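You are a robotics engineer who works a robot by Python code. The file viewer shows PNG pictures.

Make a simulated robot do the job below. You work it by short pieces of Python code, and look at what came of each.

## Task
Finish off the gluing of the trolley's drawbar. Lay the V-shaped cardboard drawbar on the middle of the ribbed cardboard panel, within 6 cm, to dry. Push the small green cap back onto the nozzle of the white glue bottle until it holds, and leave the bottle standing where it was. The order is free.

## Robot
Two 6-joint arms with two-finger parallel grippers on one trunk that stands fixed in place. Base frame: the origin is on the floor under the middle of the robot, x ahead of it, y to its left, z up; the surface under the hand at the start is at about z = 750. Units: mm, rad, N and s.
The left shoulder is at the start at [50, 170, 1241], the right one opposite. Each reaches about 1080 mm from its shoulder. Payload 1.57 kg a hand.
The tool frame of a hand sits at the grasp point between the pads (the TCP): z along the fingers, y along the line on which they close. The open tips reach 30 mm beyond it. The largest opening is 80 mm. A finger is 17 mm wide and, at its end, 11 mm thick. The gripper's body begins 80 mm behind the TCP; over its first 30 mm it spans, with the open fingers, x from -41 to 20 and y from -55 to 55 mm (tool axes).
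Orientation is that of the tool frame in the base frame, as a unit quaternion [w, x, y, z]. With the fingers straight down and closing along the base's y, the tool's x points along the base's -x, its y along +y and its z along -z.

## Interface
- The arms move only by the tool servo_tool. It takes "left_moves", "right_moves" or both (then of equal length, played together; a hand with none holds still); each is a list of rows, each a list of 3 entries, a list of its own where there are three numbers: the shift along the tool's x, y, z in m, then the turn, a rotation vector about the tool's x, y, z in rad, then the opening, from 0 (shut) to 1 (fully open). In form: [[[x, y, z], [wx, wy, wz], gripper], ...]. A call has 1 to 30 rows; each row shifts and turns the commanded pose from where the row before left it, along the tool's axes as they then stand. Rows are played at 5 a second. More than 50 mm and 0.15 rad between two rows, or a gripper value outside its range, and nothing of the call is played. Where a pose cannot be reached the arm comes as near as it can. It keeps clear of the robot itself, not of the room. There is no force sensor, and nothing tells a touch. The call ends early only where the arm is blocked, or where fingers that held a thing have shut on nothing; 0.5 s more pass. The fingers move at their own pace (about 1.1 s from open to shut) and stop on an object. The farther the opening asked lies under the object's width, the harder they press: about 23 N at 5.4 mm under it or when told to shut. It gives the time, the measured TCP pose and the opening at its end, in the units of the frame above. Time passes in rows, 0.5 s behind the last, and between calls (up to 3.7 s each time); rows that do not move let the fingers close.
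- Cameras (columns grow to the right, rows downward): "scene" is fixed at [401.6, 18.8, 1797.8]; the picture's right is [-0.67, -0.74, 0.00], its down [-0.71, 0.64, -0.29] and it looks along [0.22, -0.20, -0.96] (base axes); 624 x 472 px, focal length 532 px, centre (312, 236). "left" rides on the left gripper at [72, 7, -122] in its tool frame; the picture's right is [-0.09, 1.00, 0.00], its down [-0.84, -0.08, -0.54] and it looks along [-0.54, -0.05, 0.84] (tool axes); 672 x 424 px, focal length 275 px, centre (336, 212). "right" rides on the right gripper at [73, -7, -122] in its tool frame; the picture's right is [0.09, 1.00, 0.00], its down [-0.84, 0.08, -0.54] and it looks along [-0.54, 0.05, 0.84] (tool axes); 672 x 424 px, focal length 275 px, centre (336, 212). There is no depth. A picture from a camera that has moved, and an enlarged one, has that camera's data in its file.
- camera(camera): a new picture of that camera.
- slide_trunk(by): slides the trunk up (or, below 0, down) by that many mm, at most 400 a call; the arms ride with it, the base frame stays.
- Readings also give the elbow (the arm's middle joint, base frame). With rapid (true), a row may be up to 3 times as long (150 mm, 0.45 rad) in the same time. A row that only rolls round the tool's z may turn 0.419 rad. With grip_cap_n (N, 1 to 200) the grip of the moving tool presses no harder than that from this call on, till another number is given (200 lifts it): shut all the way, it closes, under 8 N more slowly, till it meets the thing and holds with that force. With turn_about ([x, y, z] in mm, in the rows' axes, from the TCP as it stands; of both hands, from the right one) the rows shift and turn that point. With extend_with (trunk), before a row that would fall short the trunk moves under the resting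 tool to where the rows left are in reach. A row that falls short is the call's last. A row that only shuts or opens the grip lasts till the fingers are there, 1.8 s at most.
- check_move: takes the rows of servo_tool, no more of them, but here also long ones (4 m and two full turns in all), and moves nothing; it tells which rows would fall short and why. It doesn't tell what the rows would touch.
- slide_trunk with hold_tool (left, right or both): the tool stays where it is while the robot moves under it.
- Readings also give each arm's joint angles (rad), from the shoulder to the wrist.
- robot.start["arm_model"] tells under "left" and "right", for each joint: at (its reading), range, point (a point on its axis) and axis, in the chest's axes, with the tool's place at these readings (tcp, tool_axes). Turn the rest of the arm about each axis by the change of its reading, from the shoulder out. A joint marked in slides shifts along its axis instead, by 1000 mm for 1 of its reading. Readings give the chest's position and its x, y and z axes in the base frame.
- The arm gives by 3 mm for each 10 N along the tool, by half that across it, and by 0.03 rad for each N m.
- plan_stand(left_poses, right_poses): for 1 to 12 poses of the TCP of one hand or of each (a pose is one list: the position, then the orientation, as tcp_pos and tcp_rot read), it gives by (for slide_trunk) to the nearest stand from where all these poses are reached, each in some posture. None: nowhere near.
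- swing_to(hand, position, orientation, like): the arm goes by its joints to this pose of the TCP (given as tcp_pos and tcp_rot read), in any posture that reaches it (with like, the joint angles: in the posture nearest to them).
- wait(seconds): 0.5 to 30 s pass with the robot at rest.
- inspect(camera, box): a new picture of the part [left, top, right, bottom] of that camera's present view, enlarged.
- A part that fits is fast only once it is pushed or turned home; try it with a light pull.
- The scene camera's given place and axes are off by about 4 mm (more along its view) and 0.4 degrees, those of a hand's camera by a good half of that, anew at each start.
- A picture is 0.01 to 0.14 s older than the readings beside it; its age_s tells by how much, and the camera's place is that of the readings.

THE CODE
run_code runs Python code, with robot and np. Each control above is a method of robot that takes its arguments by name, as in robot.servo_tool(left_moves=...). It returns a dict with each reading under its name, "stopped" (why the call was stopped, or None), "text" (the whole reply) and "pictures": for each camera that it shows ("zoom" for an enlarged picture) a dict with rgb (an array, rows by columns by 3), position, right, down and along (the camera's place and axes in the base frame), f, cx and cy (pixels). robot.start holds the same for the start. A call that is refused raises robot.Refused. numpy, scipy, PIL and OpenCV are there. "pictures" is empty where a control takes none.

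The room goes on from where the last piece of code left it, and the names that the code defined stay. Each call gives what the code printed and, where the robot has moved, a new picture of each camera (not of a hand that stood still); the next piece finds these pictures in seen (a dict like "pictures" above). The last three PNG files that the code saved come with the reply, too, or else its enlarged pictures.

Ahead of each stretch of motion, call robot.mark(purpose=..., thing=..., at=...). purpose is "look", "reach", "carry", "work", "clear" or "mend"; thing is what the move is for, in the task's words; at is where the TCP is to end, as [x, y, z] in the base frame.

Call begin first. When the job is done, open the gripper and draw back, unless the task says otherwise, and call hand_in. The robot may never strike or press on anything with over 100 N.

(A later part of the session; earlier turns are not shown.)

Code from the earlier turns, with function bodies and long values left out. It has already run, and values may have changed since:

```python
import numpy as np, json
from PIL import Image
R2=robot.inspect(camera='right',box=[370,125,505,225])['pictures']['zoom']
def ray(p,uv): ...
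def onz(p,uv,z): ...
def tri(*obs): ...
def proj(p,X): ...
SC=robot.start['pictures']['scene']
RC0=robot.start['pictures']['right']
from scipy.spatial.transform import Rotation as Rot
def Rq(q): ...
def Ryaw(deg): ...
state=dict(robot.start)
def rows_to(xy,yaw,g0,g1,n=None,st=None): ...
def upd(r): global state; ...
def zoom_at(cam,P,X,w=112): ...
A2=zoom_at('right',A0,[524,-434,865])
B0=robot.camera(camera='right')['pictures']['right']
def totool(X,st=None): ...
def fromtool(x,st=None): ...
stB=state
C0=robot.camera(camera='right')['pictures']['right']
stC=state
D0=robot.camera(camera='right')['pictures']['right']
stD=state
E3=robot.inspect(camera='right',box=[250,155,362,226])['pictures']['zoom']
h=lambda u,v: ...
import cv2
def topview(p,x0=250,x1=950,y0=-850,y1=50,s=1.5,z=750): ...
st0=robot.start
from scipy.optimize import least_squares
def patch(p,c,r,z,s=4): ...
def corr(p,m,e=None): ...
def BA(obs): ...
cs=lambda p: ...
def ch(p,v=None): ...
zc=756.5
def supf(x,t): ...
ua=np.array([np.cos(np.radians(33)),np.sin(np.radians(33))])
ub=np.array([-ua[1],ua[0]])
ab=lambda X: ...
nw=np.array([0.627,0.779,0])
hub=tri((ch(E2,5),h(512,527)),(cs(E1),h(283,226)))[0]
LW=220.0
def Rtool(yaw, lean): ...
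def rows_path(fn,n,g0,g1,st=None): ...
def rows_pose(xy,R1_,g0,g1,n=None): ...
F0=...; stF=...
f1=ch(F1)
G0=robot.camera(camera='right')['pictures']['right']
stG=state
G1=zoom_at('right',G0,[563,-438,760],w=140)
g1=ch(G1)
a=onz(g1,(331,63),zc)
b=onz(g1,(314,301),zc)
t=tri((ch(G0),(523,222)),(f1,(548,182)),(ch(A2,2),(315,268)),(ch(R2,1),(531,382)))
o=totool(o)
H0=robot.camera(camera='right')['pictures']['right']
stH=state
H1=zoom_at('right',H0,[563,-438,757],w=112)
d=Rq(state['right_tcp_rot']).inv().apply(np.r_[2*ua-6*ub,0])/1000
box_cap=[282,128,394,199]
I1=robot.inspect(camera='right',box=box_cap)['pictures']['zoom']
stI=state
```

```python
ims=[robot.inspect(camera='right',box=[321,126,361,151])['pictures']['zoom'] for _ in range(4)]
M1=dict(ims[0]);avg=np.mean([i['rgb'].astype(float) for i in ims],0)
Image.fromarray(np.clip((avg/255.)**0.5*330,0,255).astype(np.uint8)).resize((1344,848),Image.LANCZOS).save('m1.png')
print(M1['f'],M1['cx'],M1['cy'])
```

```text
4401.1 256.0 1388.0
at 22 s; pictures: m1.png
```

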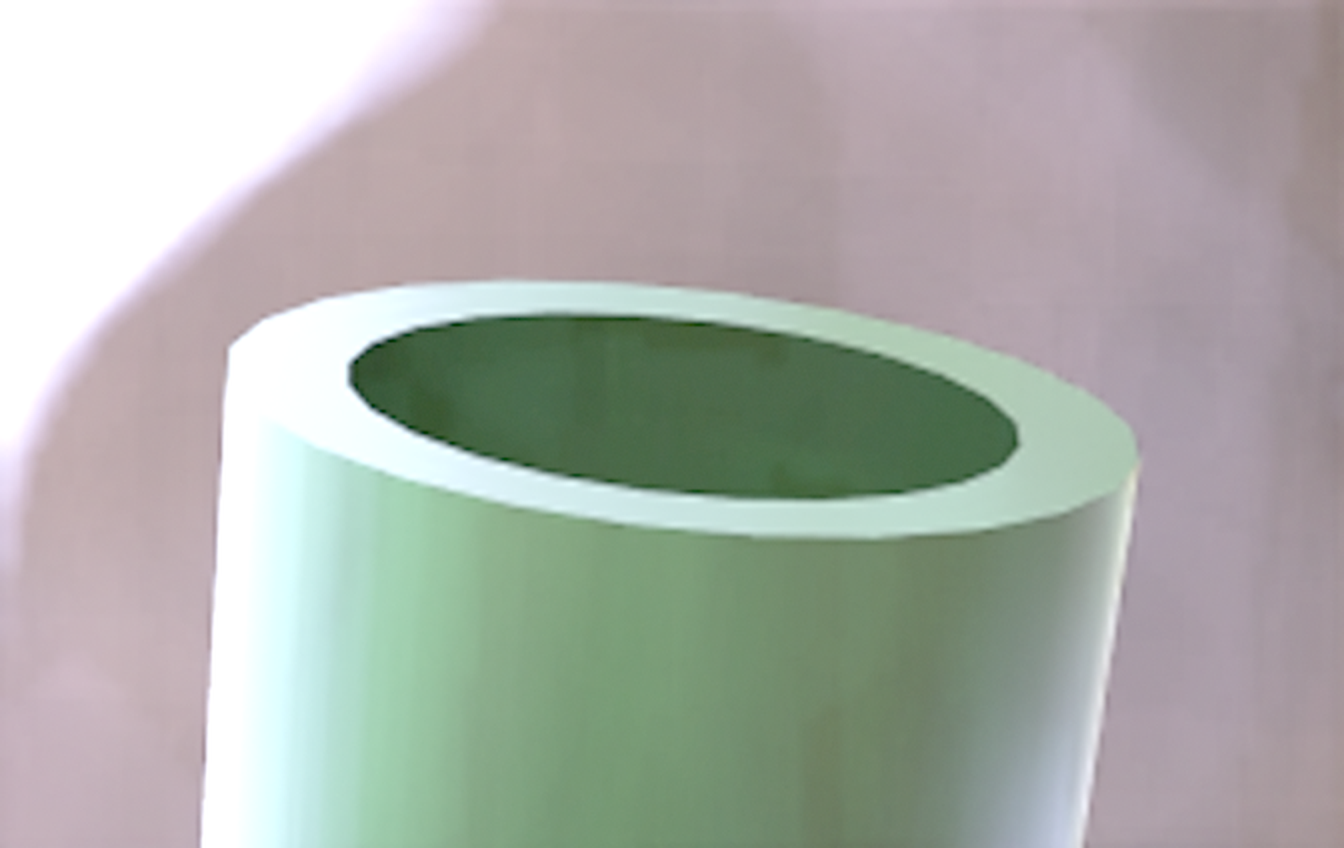

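```python
def toolcam(p,st):
    q=ch(p);Ri=Rq(st['right_tcp_rot']).inv();o=dict(q)
    o.update(position=np.array([72.5,-6.6,-121.6])+Ri.apply(q['position']-p['position']),right=Ri.apply(q['right']),down=Ri.apply(q['down']),along=Ri.apply(q['along']));return o
print(np.mean([totool(p['position'],s) for p,s in [(RC0,st0),(B0,stB),(C0,stC),(D0,stD),(F0,stF),(G0,stG),(H0,stH),(I1,stI)]],0))
outer=[(230,352),(340,294),(530,280),(740,293),(950,337),(1100,404),(1139,458),(1070,510),(850,539),(620,525),(420,480),(300,437)]
inner=[(347,372),(420,328),(580,314),(760,330),(930,374),(1020,437),(950,481),(800,498),(620,484),(450,443)]
def fitcirc(cam,outer,inner,z0=24.5):
    def f(x):
        c=np.array([x[0],x[1],z0]);n=np.array([1,x[2],x[3]]);n/=np.linalg.norm(n);res=[]
        for pts,rr in ((outer,x[4]),(inner,x[5])):
            for uv in pts:
                def rad(uv):
                    o,d=ray(cam,uv);return np.linalg.norm(o+d*((c-o)@n)/(d@n)-c)
                r0=rad(uv);g=np.hypot(rad((uv[0]+.1,uv[1]))-r0,rad((uv[0],uv[1]+.1))-r0)/.1
                res.append((r0-rr)/g)
        return res
    so=least_squares(f,[27,0,0,0.05,7.5,5.5]);return so.x,np.std(so.fun)
x,e=fitcirc(toolcam(M1,stI),[h(*p) for p in outer],[h(*p) for p in inner]);print(x[:2],np.degrees(x[2:4]),np.round(x[4:],2).tolist(),e)
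```

```text
[  72.3   -6.4 -120.9]
[25.7 -0.3] [0.3 2.9] [7.72, 5.64] 1.0361146971507216
at 22 s; pictures: none, as the robot has not moved
```

```python
mouth=np.array([25.7,-0.3,24.5])
Rf=Rtool(34,-87.1);noz=np.array([525.8,-433.8])
xyf=noz-Rf.apply(mouth)[:2];print(xyf,Rf.apply([1,.005,.051])*100)
def sweep(s,p0,R0):
    P=[p0[:2],p0[:2]-75*ub-10*ua,xyf-55*ub+10*ua,xyf]
    xy=(1-s)**3*P[0]+3*s*(1-s)**2*P[1]+3*s*s*(1-s)*P[2]+s**3*P[3]
    return xy,R0*Rot.from_rotvec((R0.inv()*Rf).as_rotvec()*s**1.25)
def boxpts(x,y,z,st=4): return np.array(np.meshgrid(*[np.linspace(a,b,int((b-a)/st)+2) for a,b in (x,y,z)])).reshape(3,-1).T
parts={'cap':boxpts((-5,26),(-8,8),(16,33)),'fing':boxpts((-10,10),(-24,24),(-80,30)),'rail':boxpts((-20,20),(-55,55),(-110,-70)),'block':boxpts((-41,0),(-20,20),(-115,-80)),'cam':boxpts((20,100),(-30,30),(-160,-108)),'wrist':boxpts((-45,45),(-45,45),(-260,-108),8)}
def d_bottle(X):
    u=np.array([np.cos(.449),np.sin(.449)]);v=np.array([-u[1],u[0]]);q=X[:,:2]-noz
    e=np.hypot(np.maximum(abs(q@u)-14.5,0),np.maximum(abs(q@v)-3.2,0))-11.6;rr=np.linalg.norm(q,axis=1)
    f=lambda e,top:np.hypot(np.maximum(e,0),np.maximum(X[:,2]-top,0))
    return np.minimum(np.minimum(f(e,842),f(rr-14,860)),f(rr-5,887)).min()
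def d_wheel(X):
    q=X-hub;t=q@nw;rr=np.linalg.norm(q-np.outer(t,nw),axis=1)
    return np.hypot(np.maximum(rr-42,0),np.maximum(np.maximum(-t-2,t-120),0)).min()
p0=np.array(state['right_tcp_pos']);R0=Rq(state['right_tcp_rot']);wz=p0[2]-LW*R0.apply([0,0,1])[2]
for s in np.linspace(0,1,15):
    xy,R=sweep(s,p0,R0);p=np.r_[xy,wz+LW*R.apply([0,0,1])[2]]
    print(round(s,2),p,{k:int(d_bottle(R.apply(v)+p)) for k,v in parts.items()},int(min(d_wheel(R.apply(v)+p) for v in parts.values())))
rows=rows_path(sweep,21,0,0);print(max(np.linalg.norm(r_[1]) for r_ in rows),max(np.linalg.norm(r_[0]) for r_ in rows))
print(robot.check_move(right_moves=rows)['text'])
```

```text
[ 506.4 -446.5] [  -0.3    0.4 -100.1]
0.0 [ 578.3 -437.6  801.3] {'cap': 7, 'fing': 4, 'rail': 17, 'block': 40, 'cam': 25, 'wrist': 25} 24
0.07 [ 583.8 -450.9  800.8] {'cap': 21, 'fing': 10, 'rail': 12, 'block': 39, 'cam': 25, 'wrist': 22} 29
0.14 [ 586.6 -461.7  801.3] {'cap': 32, 'fing': 17, 'rail': 4, 'block': 39, 'cam': 30, 'wrist': 21} 36
0.21 [ 586.8 -470.2  803.6] {'cap': 39, 'fing': 23, 'rail': 4, 'block': 40, 'cam': 36, 'wrist': 25} 42
0.29 [ 585.  -476.4  808.3] {'cap': 43, 'fing': 27, 'rail': 8, 'block': 43, 'cam': 44, 'wrist': 31} 46
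0.36 [ 581.2 -480.5  815.6] {'cap': 44, 'fing': 28, 'rail': 9, 'block': 45, 'cam': 54, 'wrist': 39} 49
0.43 [ 575.7 -482.6  825.7] {'cap': 43, 'fing': 27, 'rail': 12, 'block': 47, 'cam': 66, 'wrist': 49} 51
0.5 [ 568.9 -482.9  839. ] {'cap': 39, 'fing': 23, 'rail': 24, 'block': 53, 'cam': 78, 'wrist': 63} 53
0.57 [ 561.  -481.6  855.3] {'cap': 34, 'fing': 18, 'rail': 41, 'block': 63, 'cam': 91, 'wrist': 80} 55
0.64 [ 552.3 -478.7  874.8] {'cap': 27, 'fing': 12, 'rail': 60, 'block': 76, 'cam': 104, 'wrist': 98} 59
0.71 [ 543.1 -474.5  897.1] {'cap': 21, 'fing': 14, 'rail': 78, 'block': 91, 'cam': 118, 'wrist': 116} 71
0.79 [ 533.6 -469.   922.2] {'cap': 20, 'fing': 15, 'rail': 93, 'block': 107, 'cam': 131, 'wrist': 131} 86
0.86 [ 524.2 -462.4  949.6] {'cap': 29, 'fing': 43, 'rail': 107, 'block': 124, 'cam': 134, 'wrist': 140} 101
0.93 [ 515.  -454.9  978.9] {'cap': 60, 'fing': 76, 'rail': 122, 'block': 142, 'cam': 133, 'wrist': 147} 124
1.0 [ 506.4 -446.5 1009.6] {'cap': 95, 'fing': 111, 'rail': 138, 'block': 160, 'cam': 131, 'wrist': 152} 152
0.12787482312050089 0.024581633223041823
every row is in reach
at 22 s; pictures: scene
```

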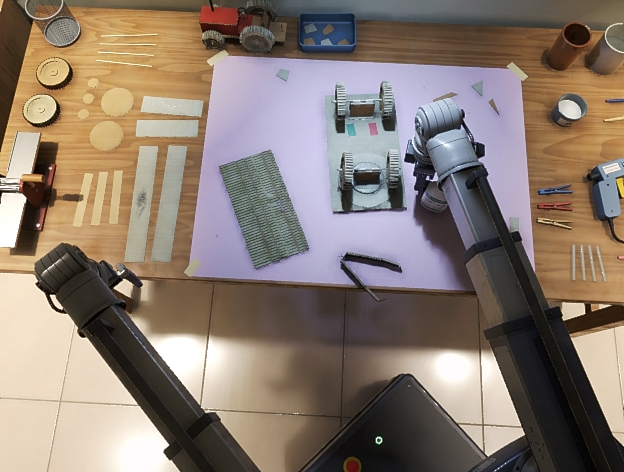

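```python
def sweep(s,p0,R0):
    P=[p0[:2],p0[:2]-115*ub+8*ua,xyf-60*ub+10*ua,xyf]
    xy=(1-s)**3*P[0]+3*s*(1-s)**2*P[1]+3*s*s*(1-s)*P[2]+s**3*P[3]
    return xy,R0*Rot.from_rotvec((R0.inv()*Rf).as_rotvec()*(s*s*(2-s)))
cl=[]
for s in np.linspace(0,1,31):
    xy,R=sweep(s,p0,R0);p=np.r_[xy,wz+LW*R.apply([0,0,1])[2]]
    cl.append((int(min(d_bottle(R.apply(v)+p) for v in parts.values())),int(min(d_wheel(R.apply(v)+p) for v in parts.values()))))
print(cl)
rows=rows_path(sweep,24,0,0);mx=max(np.linalg.norm(r_[1]) for r_ in rows);print(mx)
ck=robot.check_move(right_moves=rows)['text'];print(ck)
if min(c[0] for c in cl[3:])>=12 and min(c[1] for c in cl)>=15 and mx<0.149 and 'every row' in ck:
    robot.mark(purpose='carry',thing='small green cap',at=[float(xyf[0]),float(xyf[1]),920])
    r=upd(robot.servo_tool(right_moves=rows))
    J0=robot.camera(camera='right')['pictures']['right'];stJ=state
    J1=robot.inspect(camera='right',box=box_cap)['pictures']['zoom']
    J2=zoom_at('scene',SC,[522,-434,945],w=104)
```

```text
[(4, 24), (9, 26), (16, 27), (16, 28), (16, 30), (16, 33), (17, 36), (18, 41), (19, 46), (21, 47), (22, 49), (24, 50), (25, 51), (26, 52), (25, 53), (25, 54), (29, 54), (33, 55), (29, 56), (24, 56), (22, 60), (20, 66), (20, 75), (18, 82), (25, 88), (29, 96), (39, 106), (52, 117), (67, 129), (81, 140), (95, 152)]
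0.1344548454069088
every row is in reach
time: 26.9
left_tcp_pos: [792.8, 169.6, 801.3]
left_tcp_rot: [0.0, 0.001, 1.0, 0.001]
left_width: 80.0
left_joint angles: [0.0, 0.0, 0.155, 0.187, 0.0, -1.571, 0.0]
left_elbow: [692.7, 169.6, 1020.5]
right_tcp_pos: [503.7, -446.6, 1011.7]
right_tcp_rot: [0.66, -0.209, 0.694, 0.199]
right_width: 14.8
right_joint angles: [0.972, 0.0, 0.04, 0.04, 1.52, -1.559, -1.571]
right_elbow: [264.5, -484.2, 1022.4]
right joints allow a turn about the tool's z of: [4.538, -1.396]
trunk travel left (down, up): [-527.0, 443.0]
chest position: [1.1, -1.0, 1020.1]
chest axes: [[1.0, 0.0, -0.0004], [0.0, 1.0, 0.0005], [0.0004, -0.0005, 1.0]]
at 27 s; pictures: scene, right, 075_zoom.png, 076_zoom.png
```

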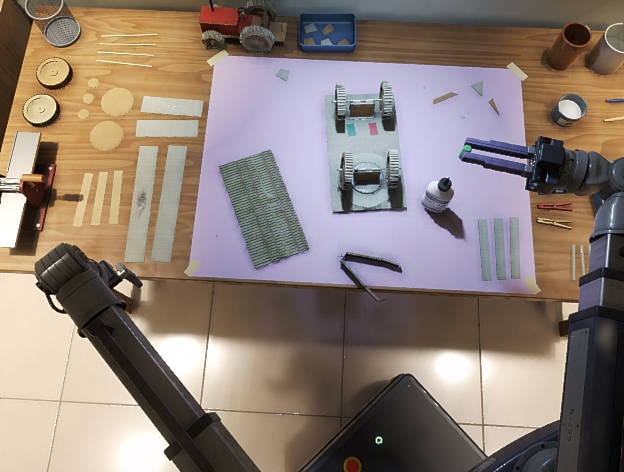

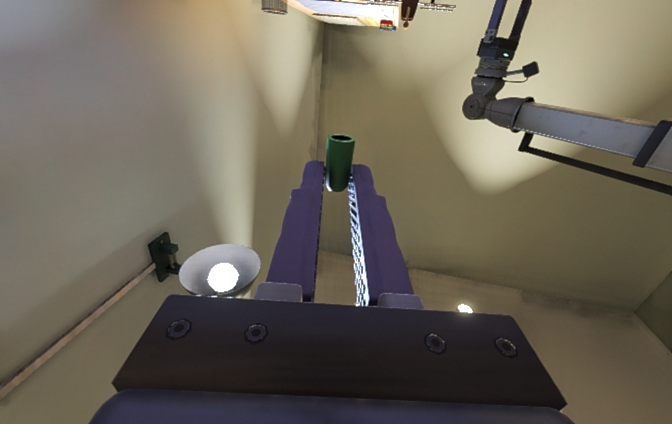

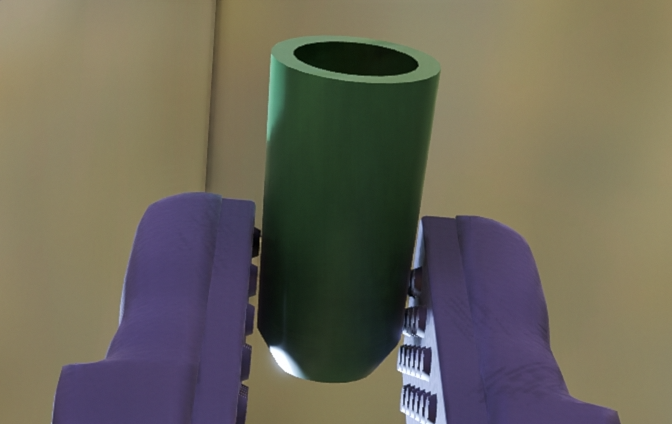

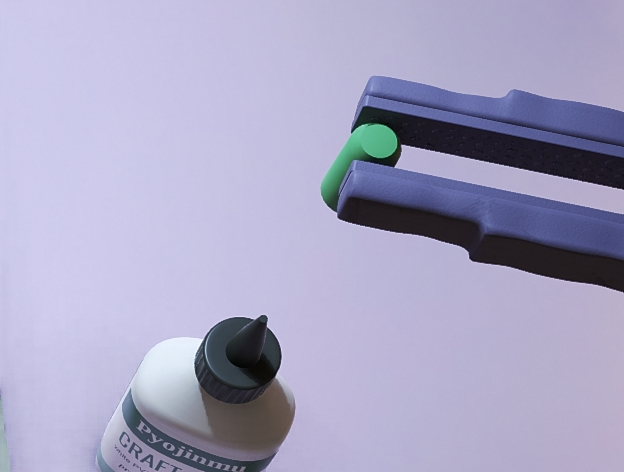

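```python
robot.mark(purpose='carry',thing='small green cap',at=[506,-446.5,921])
r=upd(robot.slide_trunk(by=-90))
K0=robot.camera(camera='right')['pictures']['right'];stK=state
K1=robot.inspect(camera='right',box=[240,60,454,195])['pictures']['zoom']
K2=zoom_at('scene',SC,[521,-434,895],w=52)
for n,p in (('k1',K1),('k2',K2)):
    im=Image.fromarray(np.clip((p['rgb']/255.)**0.7*255,0,255).astype(np.uint8));im.resize((im.width*2,im.height*2),Image.LANCZOS).save(n+'.png')
```

```text
time: 28.5
left_tcp_pos: [792.3, 169.4, 710.7]
left_tcp_rot: [0.0, 0.001, 1.0, 0.001]
left_width: 80.0
left_joint angles: [0.0, 0.0, 0.155, 0.187, 0.0, -1.571, 0.0]
left_elbow: [691.6, 169.9, 932.5]
right_tcp_pos: [504.2, -445.8, 920.1]
right_tcp_rot: [0.659, -0.21, 0.694, 0.199]
right_width: 14.8
right_joint angles: [0.972, 0.0, 0.04, 0.04, 1.518, -1.559, -1.571]
right_elbow: [264.8, -485.7, 933.1]
trunk travel left (down, up): [-437.0, 533.0]
chest position: [0.8, -0.5, 932.4]
chest axes: [[1.0, 0.0, -0.0004], [0.0, 1.0, 0.0005], [0.0004, -0.0005, 1.0]]
at 29 s; pictures: scene, right, left, k1.png, k2.png
```

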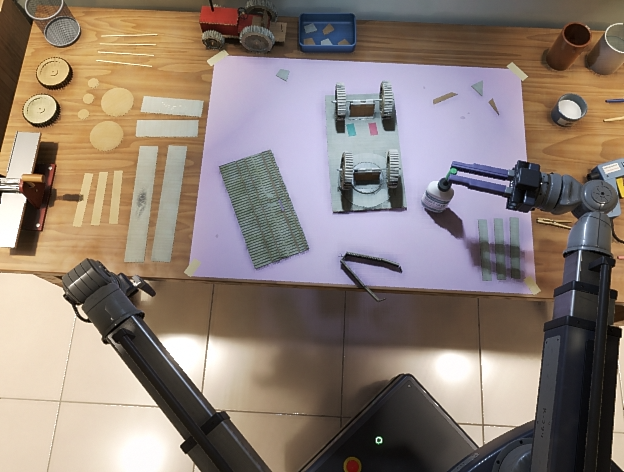

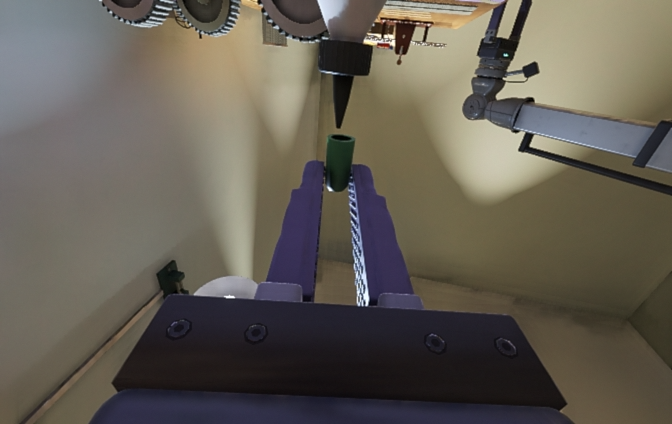

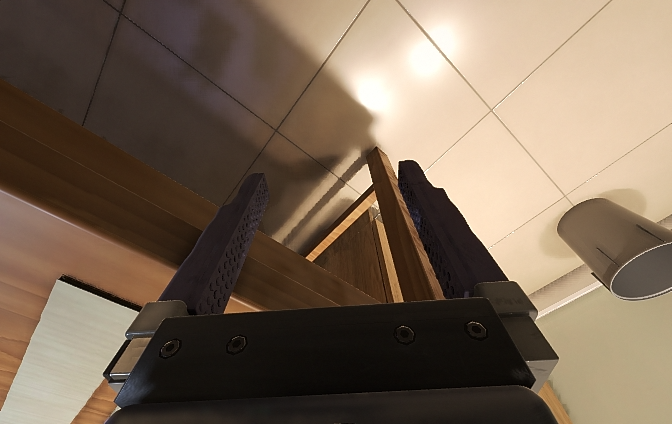

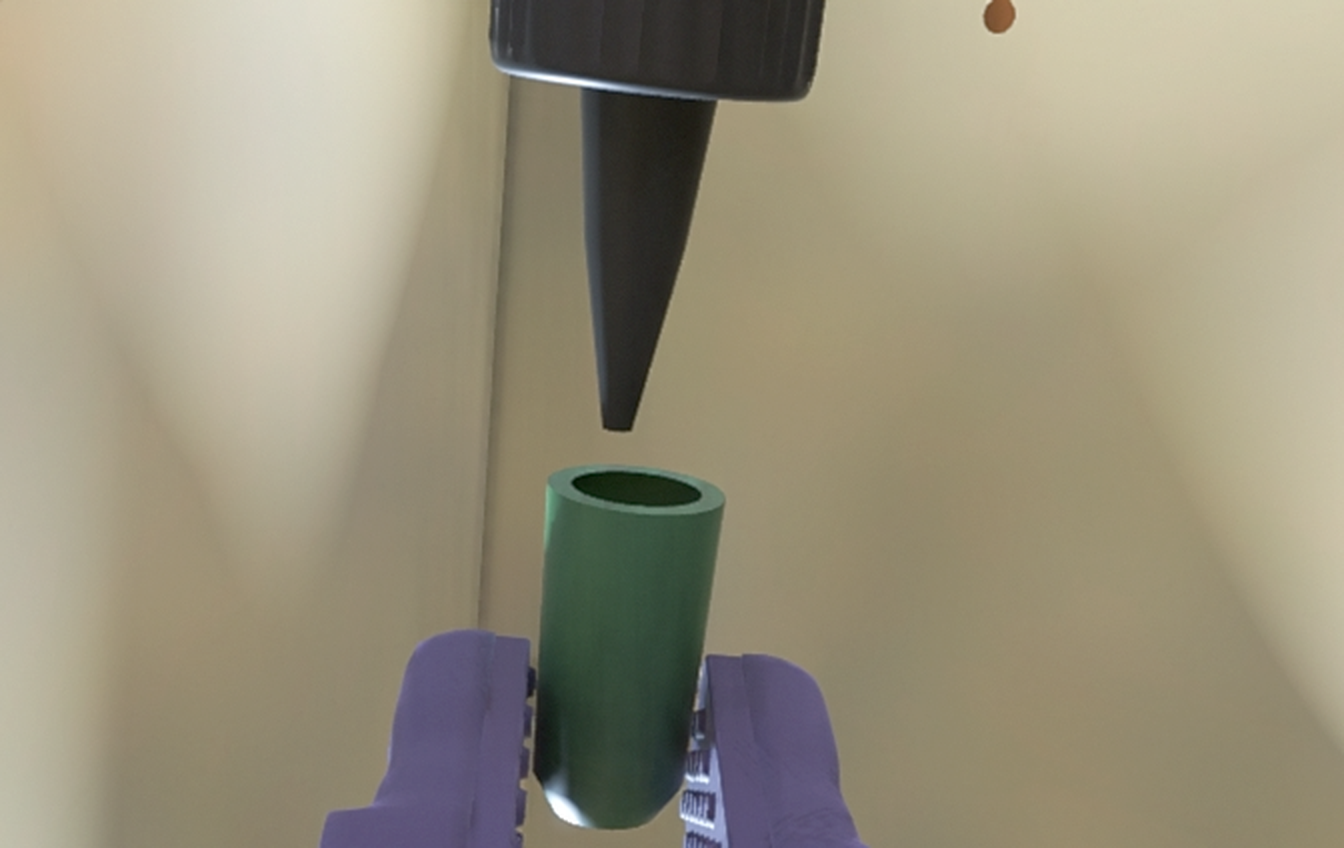

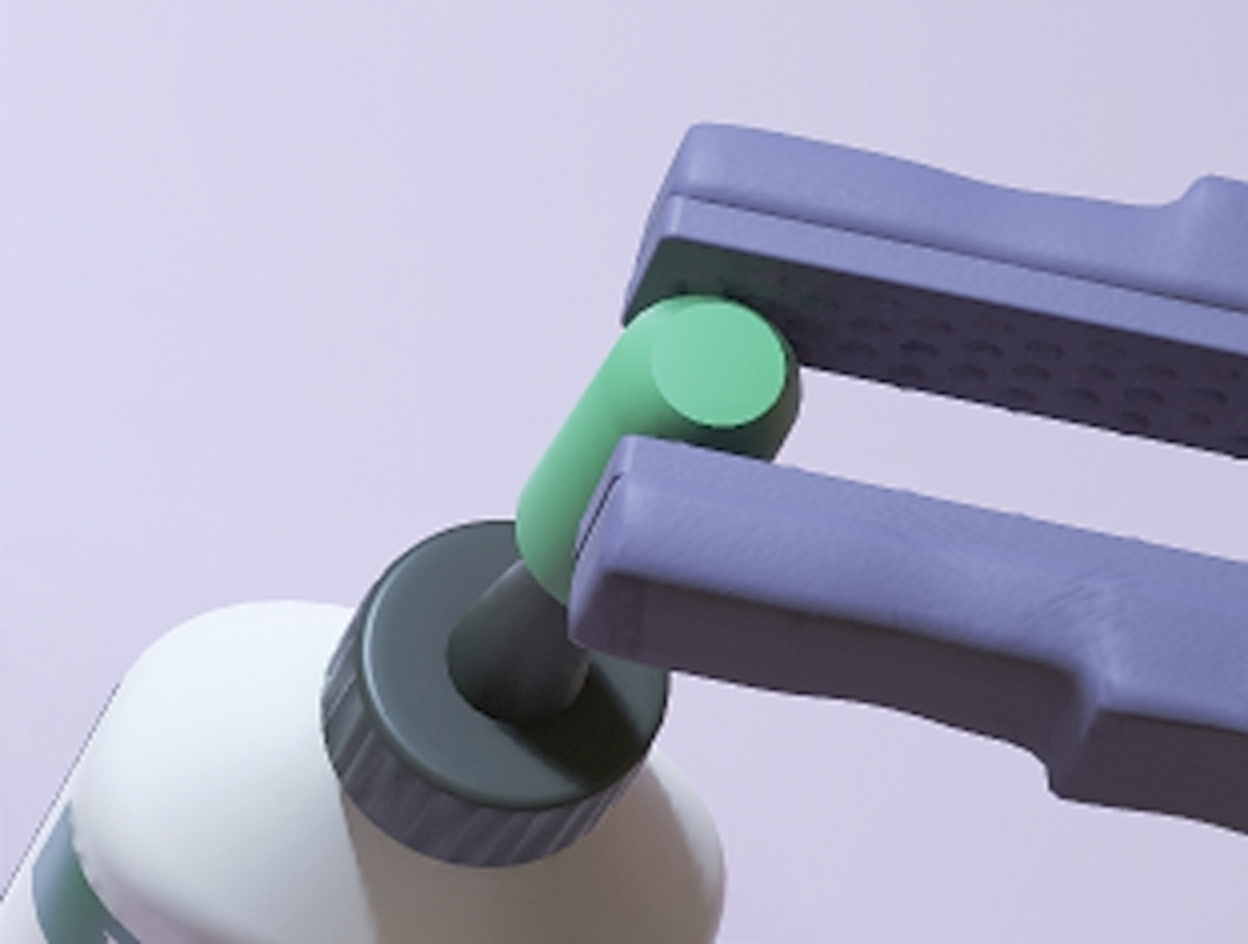

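```python
k1=ch(K1);k2=cs(K2)
ct=tri((k1,h(611,811)),(k2,h(718,362)));nt=tri((k1,h(618,429)),(cs(J2),(262,318)));cc=tri((k1,h(650,85)),(k2,h(516,664)))
print('cap top',ct,totool(ct[0]));print('nozzle tip',nt,totool(nt[0]));print('collar',cc,totool(cc[0]))
axis=Rq(state['right_tcp_rot']).apply([1,.005,.051]);axis/=np.linalg.norm(axis);print(np.degrees(axis[:2]))
o,d=ray(k1,h(636,490));m=ct[0]+30*axis;mo=o+d*((m-o)@d);print('mouth',m,mo,totool(mo))
def circ(c,rr,n=np.array([0,0,1.])):
    u=np.cross(n,[1,0,0]);u/=np.linalg.norm(u);v=np.cross(n,u)
    return [c+rr*(u*np.cos(t)+v*np.sin(t)) for t in np.linspace(0,2*np.pi,48)]
im=cv2.resize(K2['rgb'],None,fx=2,fy=2,interpolation=cv2.INTER_CUBIC)
off=np.array([718,362])-2*proj(k2,ct[0])
for c,rr in [(ct[0],5.2),(m,7.6),(cc[0],5.4),(cc[0],12.5),(nt[0],1.3)]:
    for X in circ(c,rr): cv2.circle(im,tuple(np.round(2*proj(k2,X)+off).astype(int).tolist()),1,(255,0,0),-1)
Image.fromarray(im).save('ov.png');print(off)
```

```text
cap top (array([ 524.3, -431.9,  923.5]), [0.3, 0.3]) [-4.6  0.4 24.2]
nozzle tip (array([ 526.4, -433.4,  888.2]), [0.0, 0.0]) [30.6 -2.  27. ]
collar (array([ 525.8, -433.6,  861.8]), [0.3, 0.3]) [56.9 -1.8 27.8]
[-0.2  0.2]
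mouth [ 524.2 -431.8  893.5] [ 524.6 -432.2  893. ] [25.8  0.  25.9]
[ 1.1 -3.9]
at 29 s; pictures: ov.png
```

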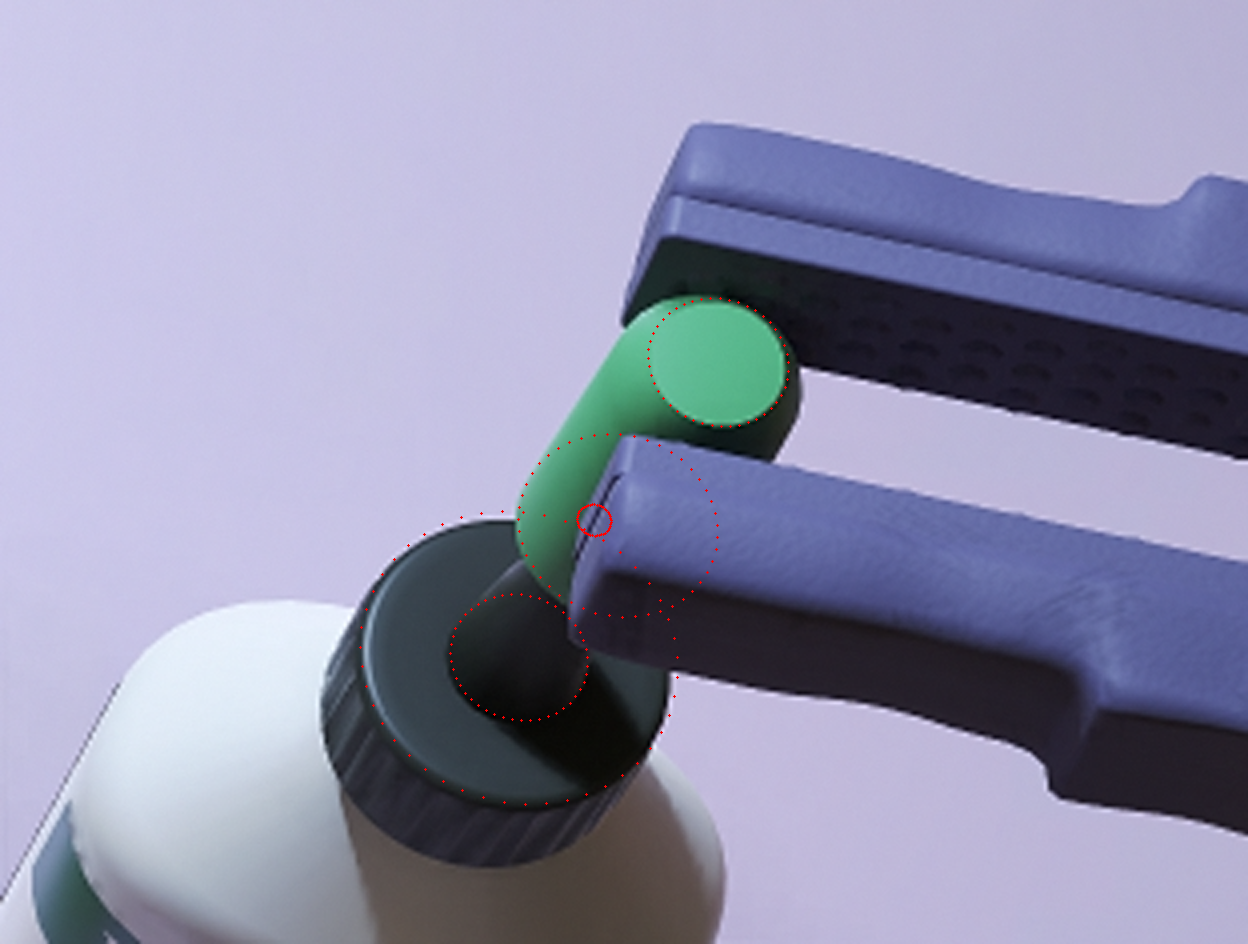

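```python
robot.mark(purpose='carry',thing='small green cap',at=[506,-447.4,896])
d=Rq(state['right_tcp_rot']).inv().apply([1.7,-1.5,0])/1000
r=robot.servo_tool(right_moves=[[d.tolist(),[0,0,0],0]]);print(r['right_tcp_pos'])
r=upd(robot.slide_trunk(by=-24))
def look(tag):
    a=robot.inspect(camera='right',box=[240,60,454,195])['pictures']['zoom']
    b=zoom_at('scene',SC,[521,-434,895],w=52)
    for n,p in ((tag+'1',a),(tag+'2',b)):
        im=Image.fromarray(np.clip((p['rgb']/255.)**0.7*255,0,255).astype(np.uint8));im.resize((im.width*2,im.height*2),Image.LANCZOS).save(n+'.png')
    return a,b
N1,N2=look('n');stN=state
```

```text
[506.8, -448.0, 920.3]
time: 30.2
left_tcp_pos: [790.3, 170.4, 687.0]
left_tcp_rot: [0.001, 0.001, 1.0, 0.001]
left_width: 80.0
left_joint angles: [0.0, 0.0, 0.155, 0.187, 0.0, -1.571, 0.0]
left_elbow: [693.0, 172.6, 906.5]
right_tcp_pos: [506.8, -446.4, 895.8]
right_tcp_rot: [0.66, -0.209, 0.694, 0.198]
right_width: 14.8
right_joint angles: [0.969, 0.0, 0.042, 0.042, 1.52, -1.555, -1.571]
right_elbow: [266.7, -485.2, 908.9]
trunk travel left (down, up): [-413.0, 557.0]
chest position: [-0.8, -0.8, 906.3]
chest axes: [[1.0, 0.0, -0.0003], [0.0, 1.0, 0.0005], [0.0003, -0.0005, 1.0]]
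at 30 s; pictures: scene, right, left, n1.png, n2.png
```

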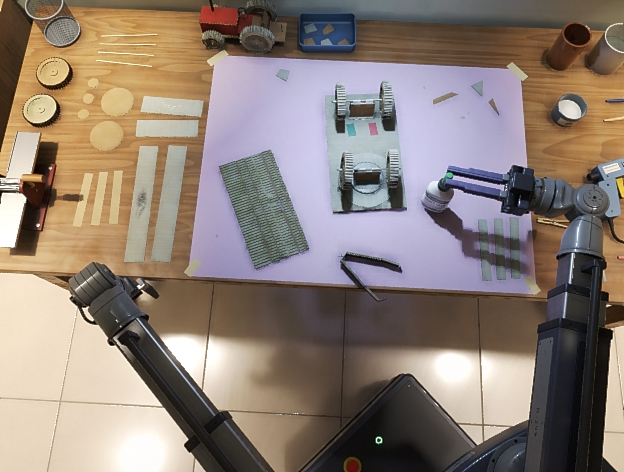

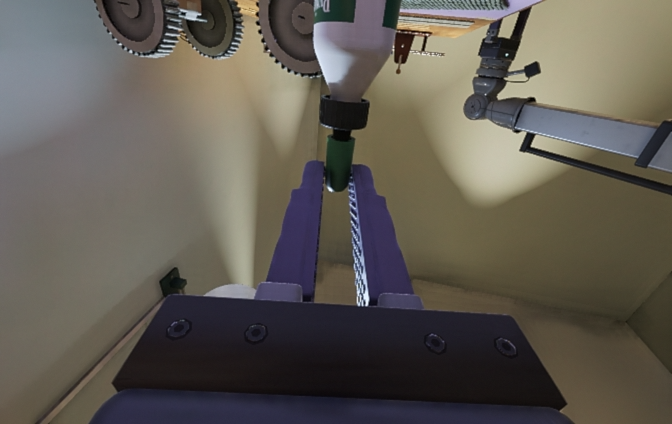

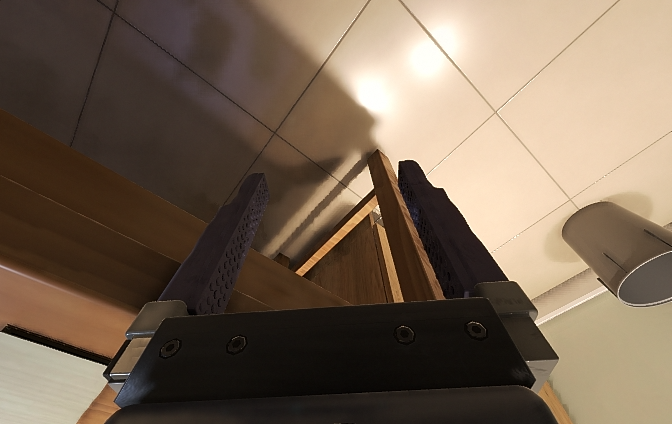

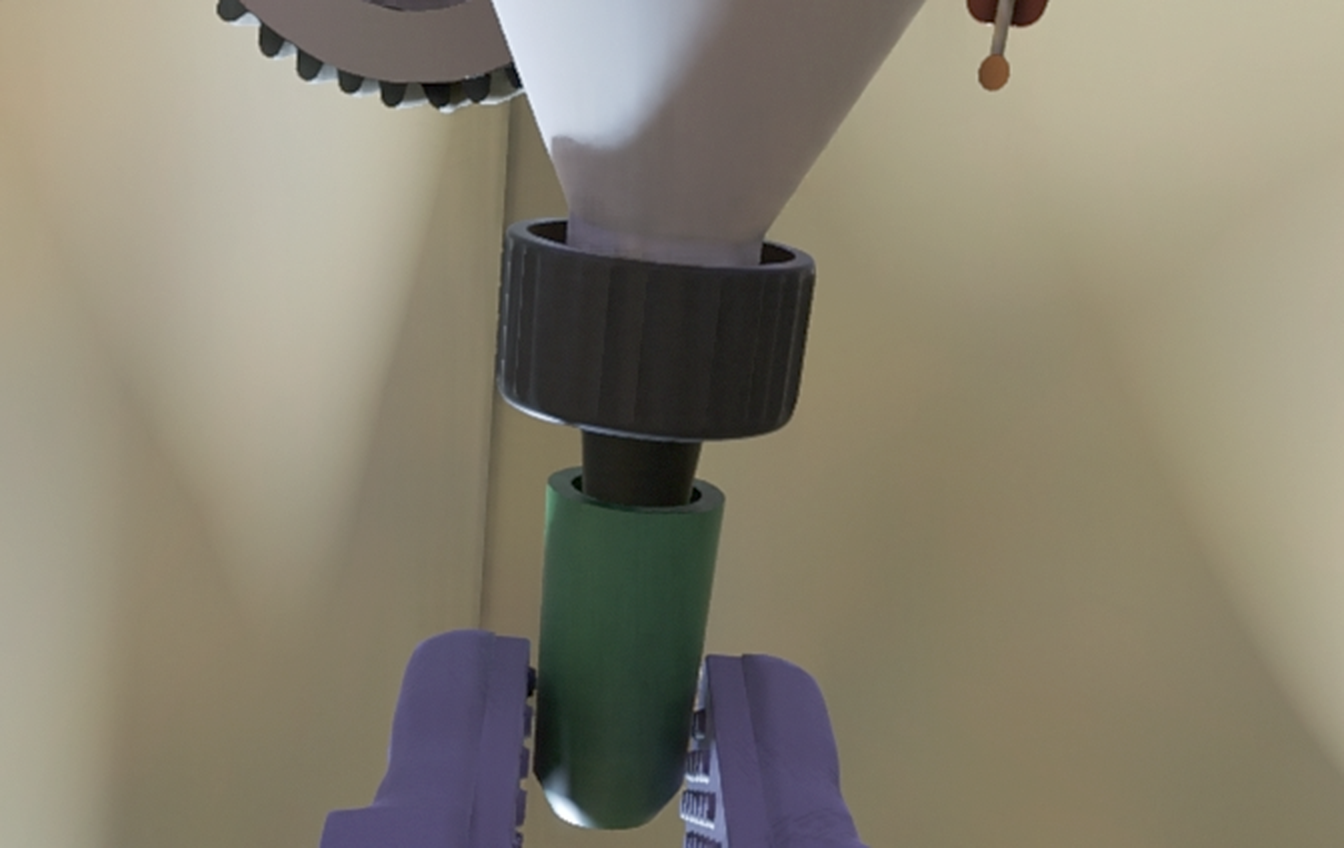

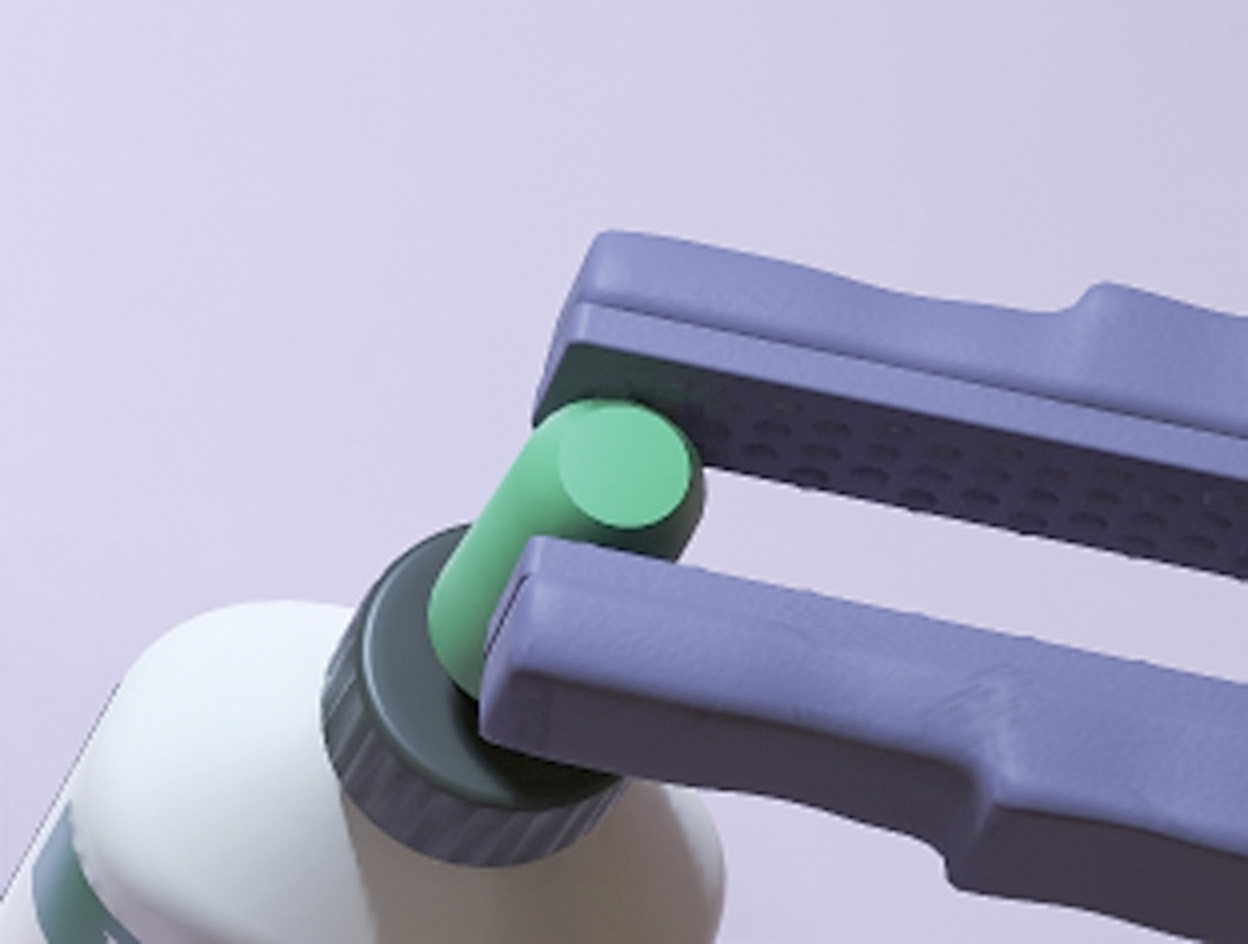

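```python
print(tri((ch(N1),h(611,811)),(cs(N2),h(624,464))),tri((ch(N1),h(647,405)),(cs(N2),h(516,664))))
robot.mark(purpose='work',thing='small green cap',at=[506.3,-447.2,886.5])
r=upd(robot.slide_trunk(by=-9.3))
O1,O2=look('o');stO=state
```

```text
(array([ 526.4, -432.2,  900.6]), [0.4, 0.4]) (array([ 525.6, -433. ,  862.3]), [0.1, 0.1])
time: 30.9
left_tcp_pos: [792.8, 170.0, 678.8]
left_tcp_rot: [0.001, 0.001, 1.0, 0.001]
left_width: 80.0
left_joint angles: [0.0, 0.0, 0.155, 0.187, 0.0, -1.571, 0.0]
left_elbow: [692.6, 168.8, 901.3]
right_tcp_pos: [506.5, -446.6, 888.7]
right_tcp_rot: [0.662, -0.21, 0.692, 0.2]
right_width: 15.2
right_joint angles: [0.97, 0.0, 0.042, 0.042, 1.525, -1.557, -1.571]
right_elbow: [264.5, -485.4, 899.5]
trunk travel left (down, up): [-404.0, 566.0]
chest position: [-0.5, -0.6, 898.5]
chest axes: [[1.0, 0.0, -0.0002], [0.0, 1.0, 0.0004], [0.0002, -0.0004, 1.0]]
at 31 s; pictures: scene, right, left, o1.png, o2.png
```

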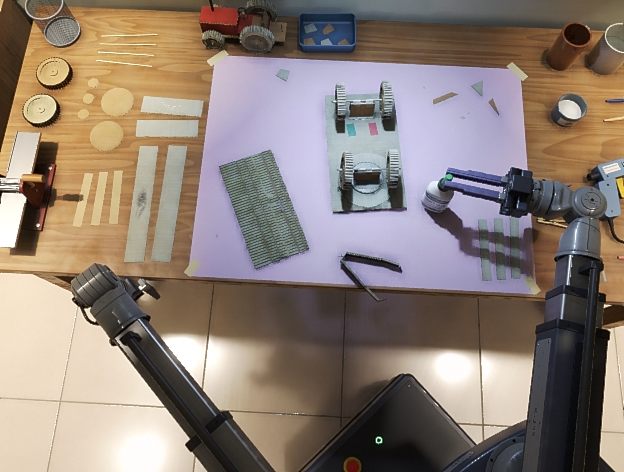

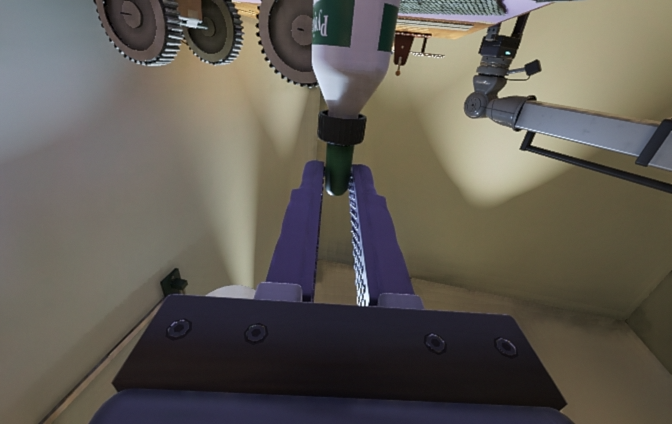

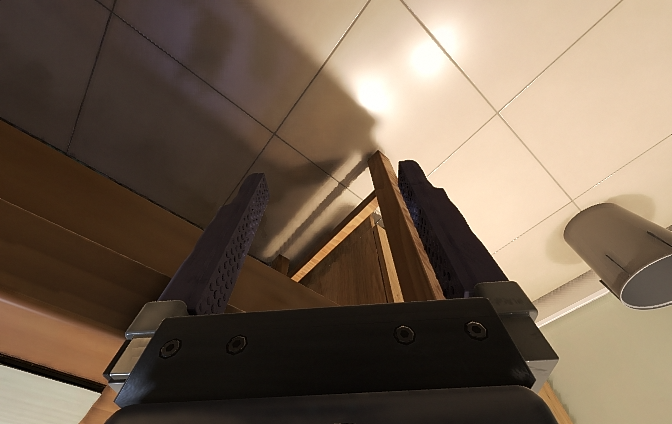

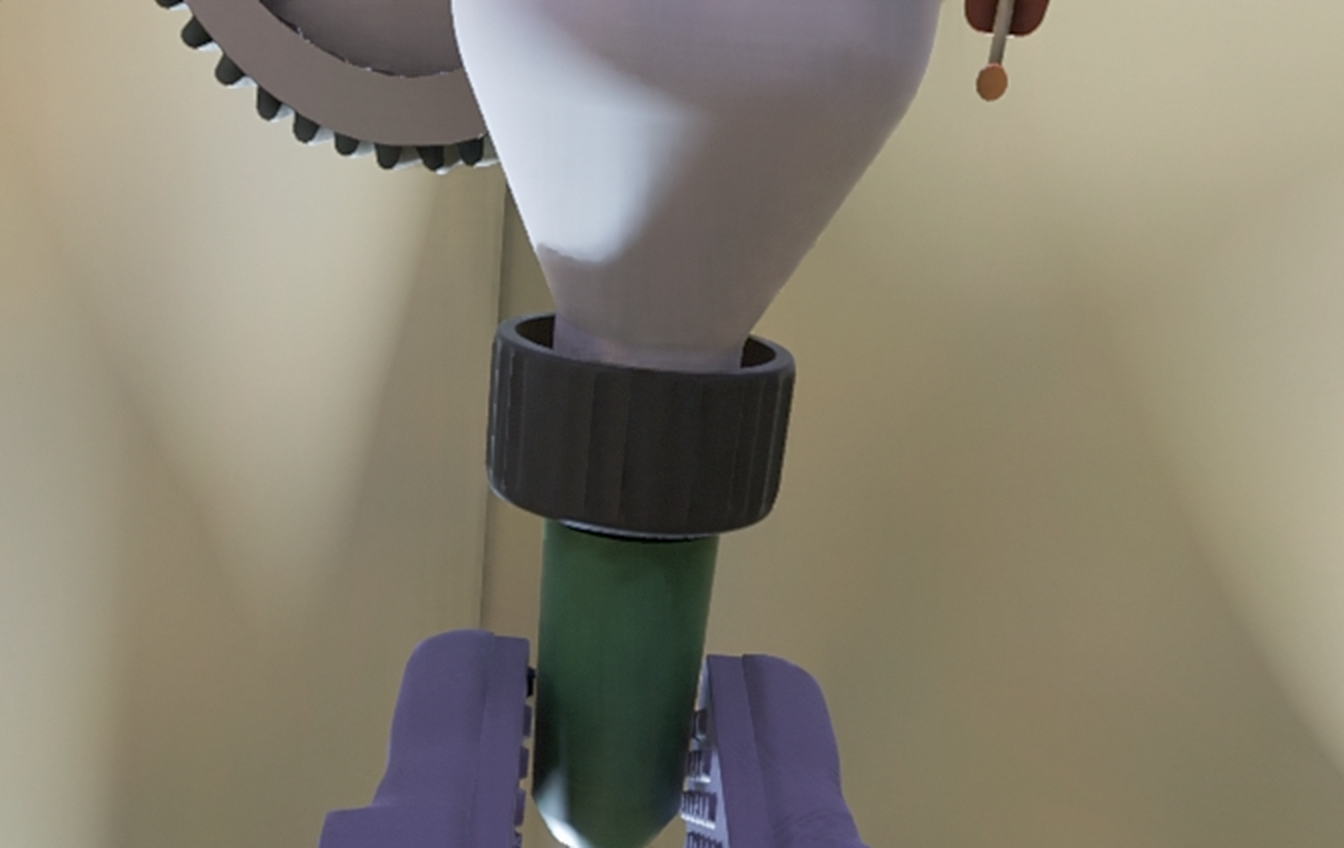

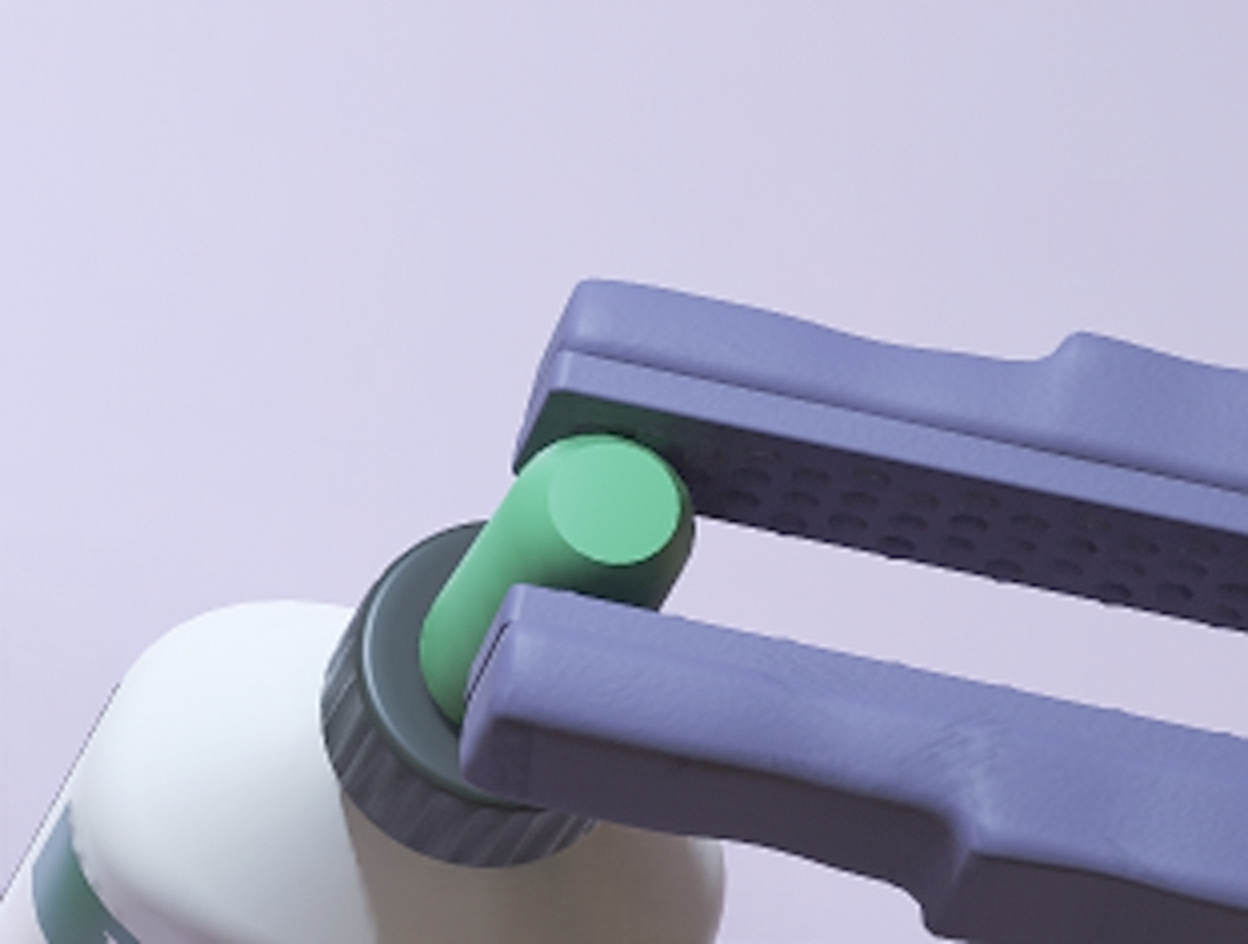

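```python
box_fit=[270,108,412,198]
def look2(tag):
    a=robot.inspect(camera='right',box=[262,104,421,204])['pictures']['zoom']
    b=zoom_at('scene',SC,[521,-434,895],w=52)
    for n,p in ((tag+'1',a),(tag+'2',b)):
        im=Image.fromarray(np.clip((p['rgb']/255.)**0.55*255,0,255).astype(np.uint8));im.resize((im.width*2,im.height*2),Image.LANCZOS).save(n+'.png')
    return a,b
P1,P2=look2('p')
print('dz per px',2*(proj(cs(P2),[526,-433.5,895])-proj(cs(P2),[526,-433.5,894])))
```

```text
dz per px [ 3.2 -5.3]
at 31 s; pictures: p1.png, p2.png
```

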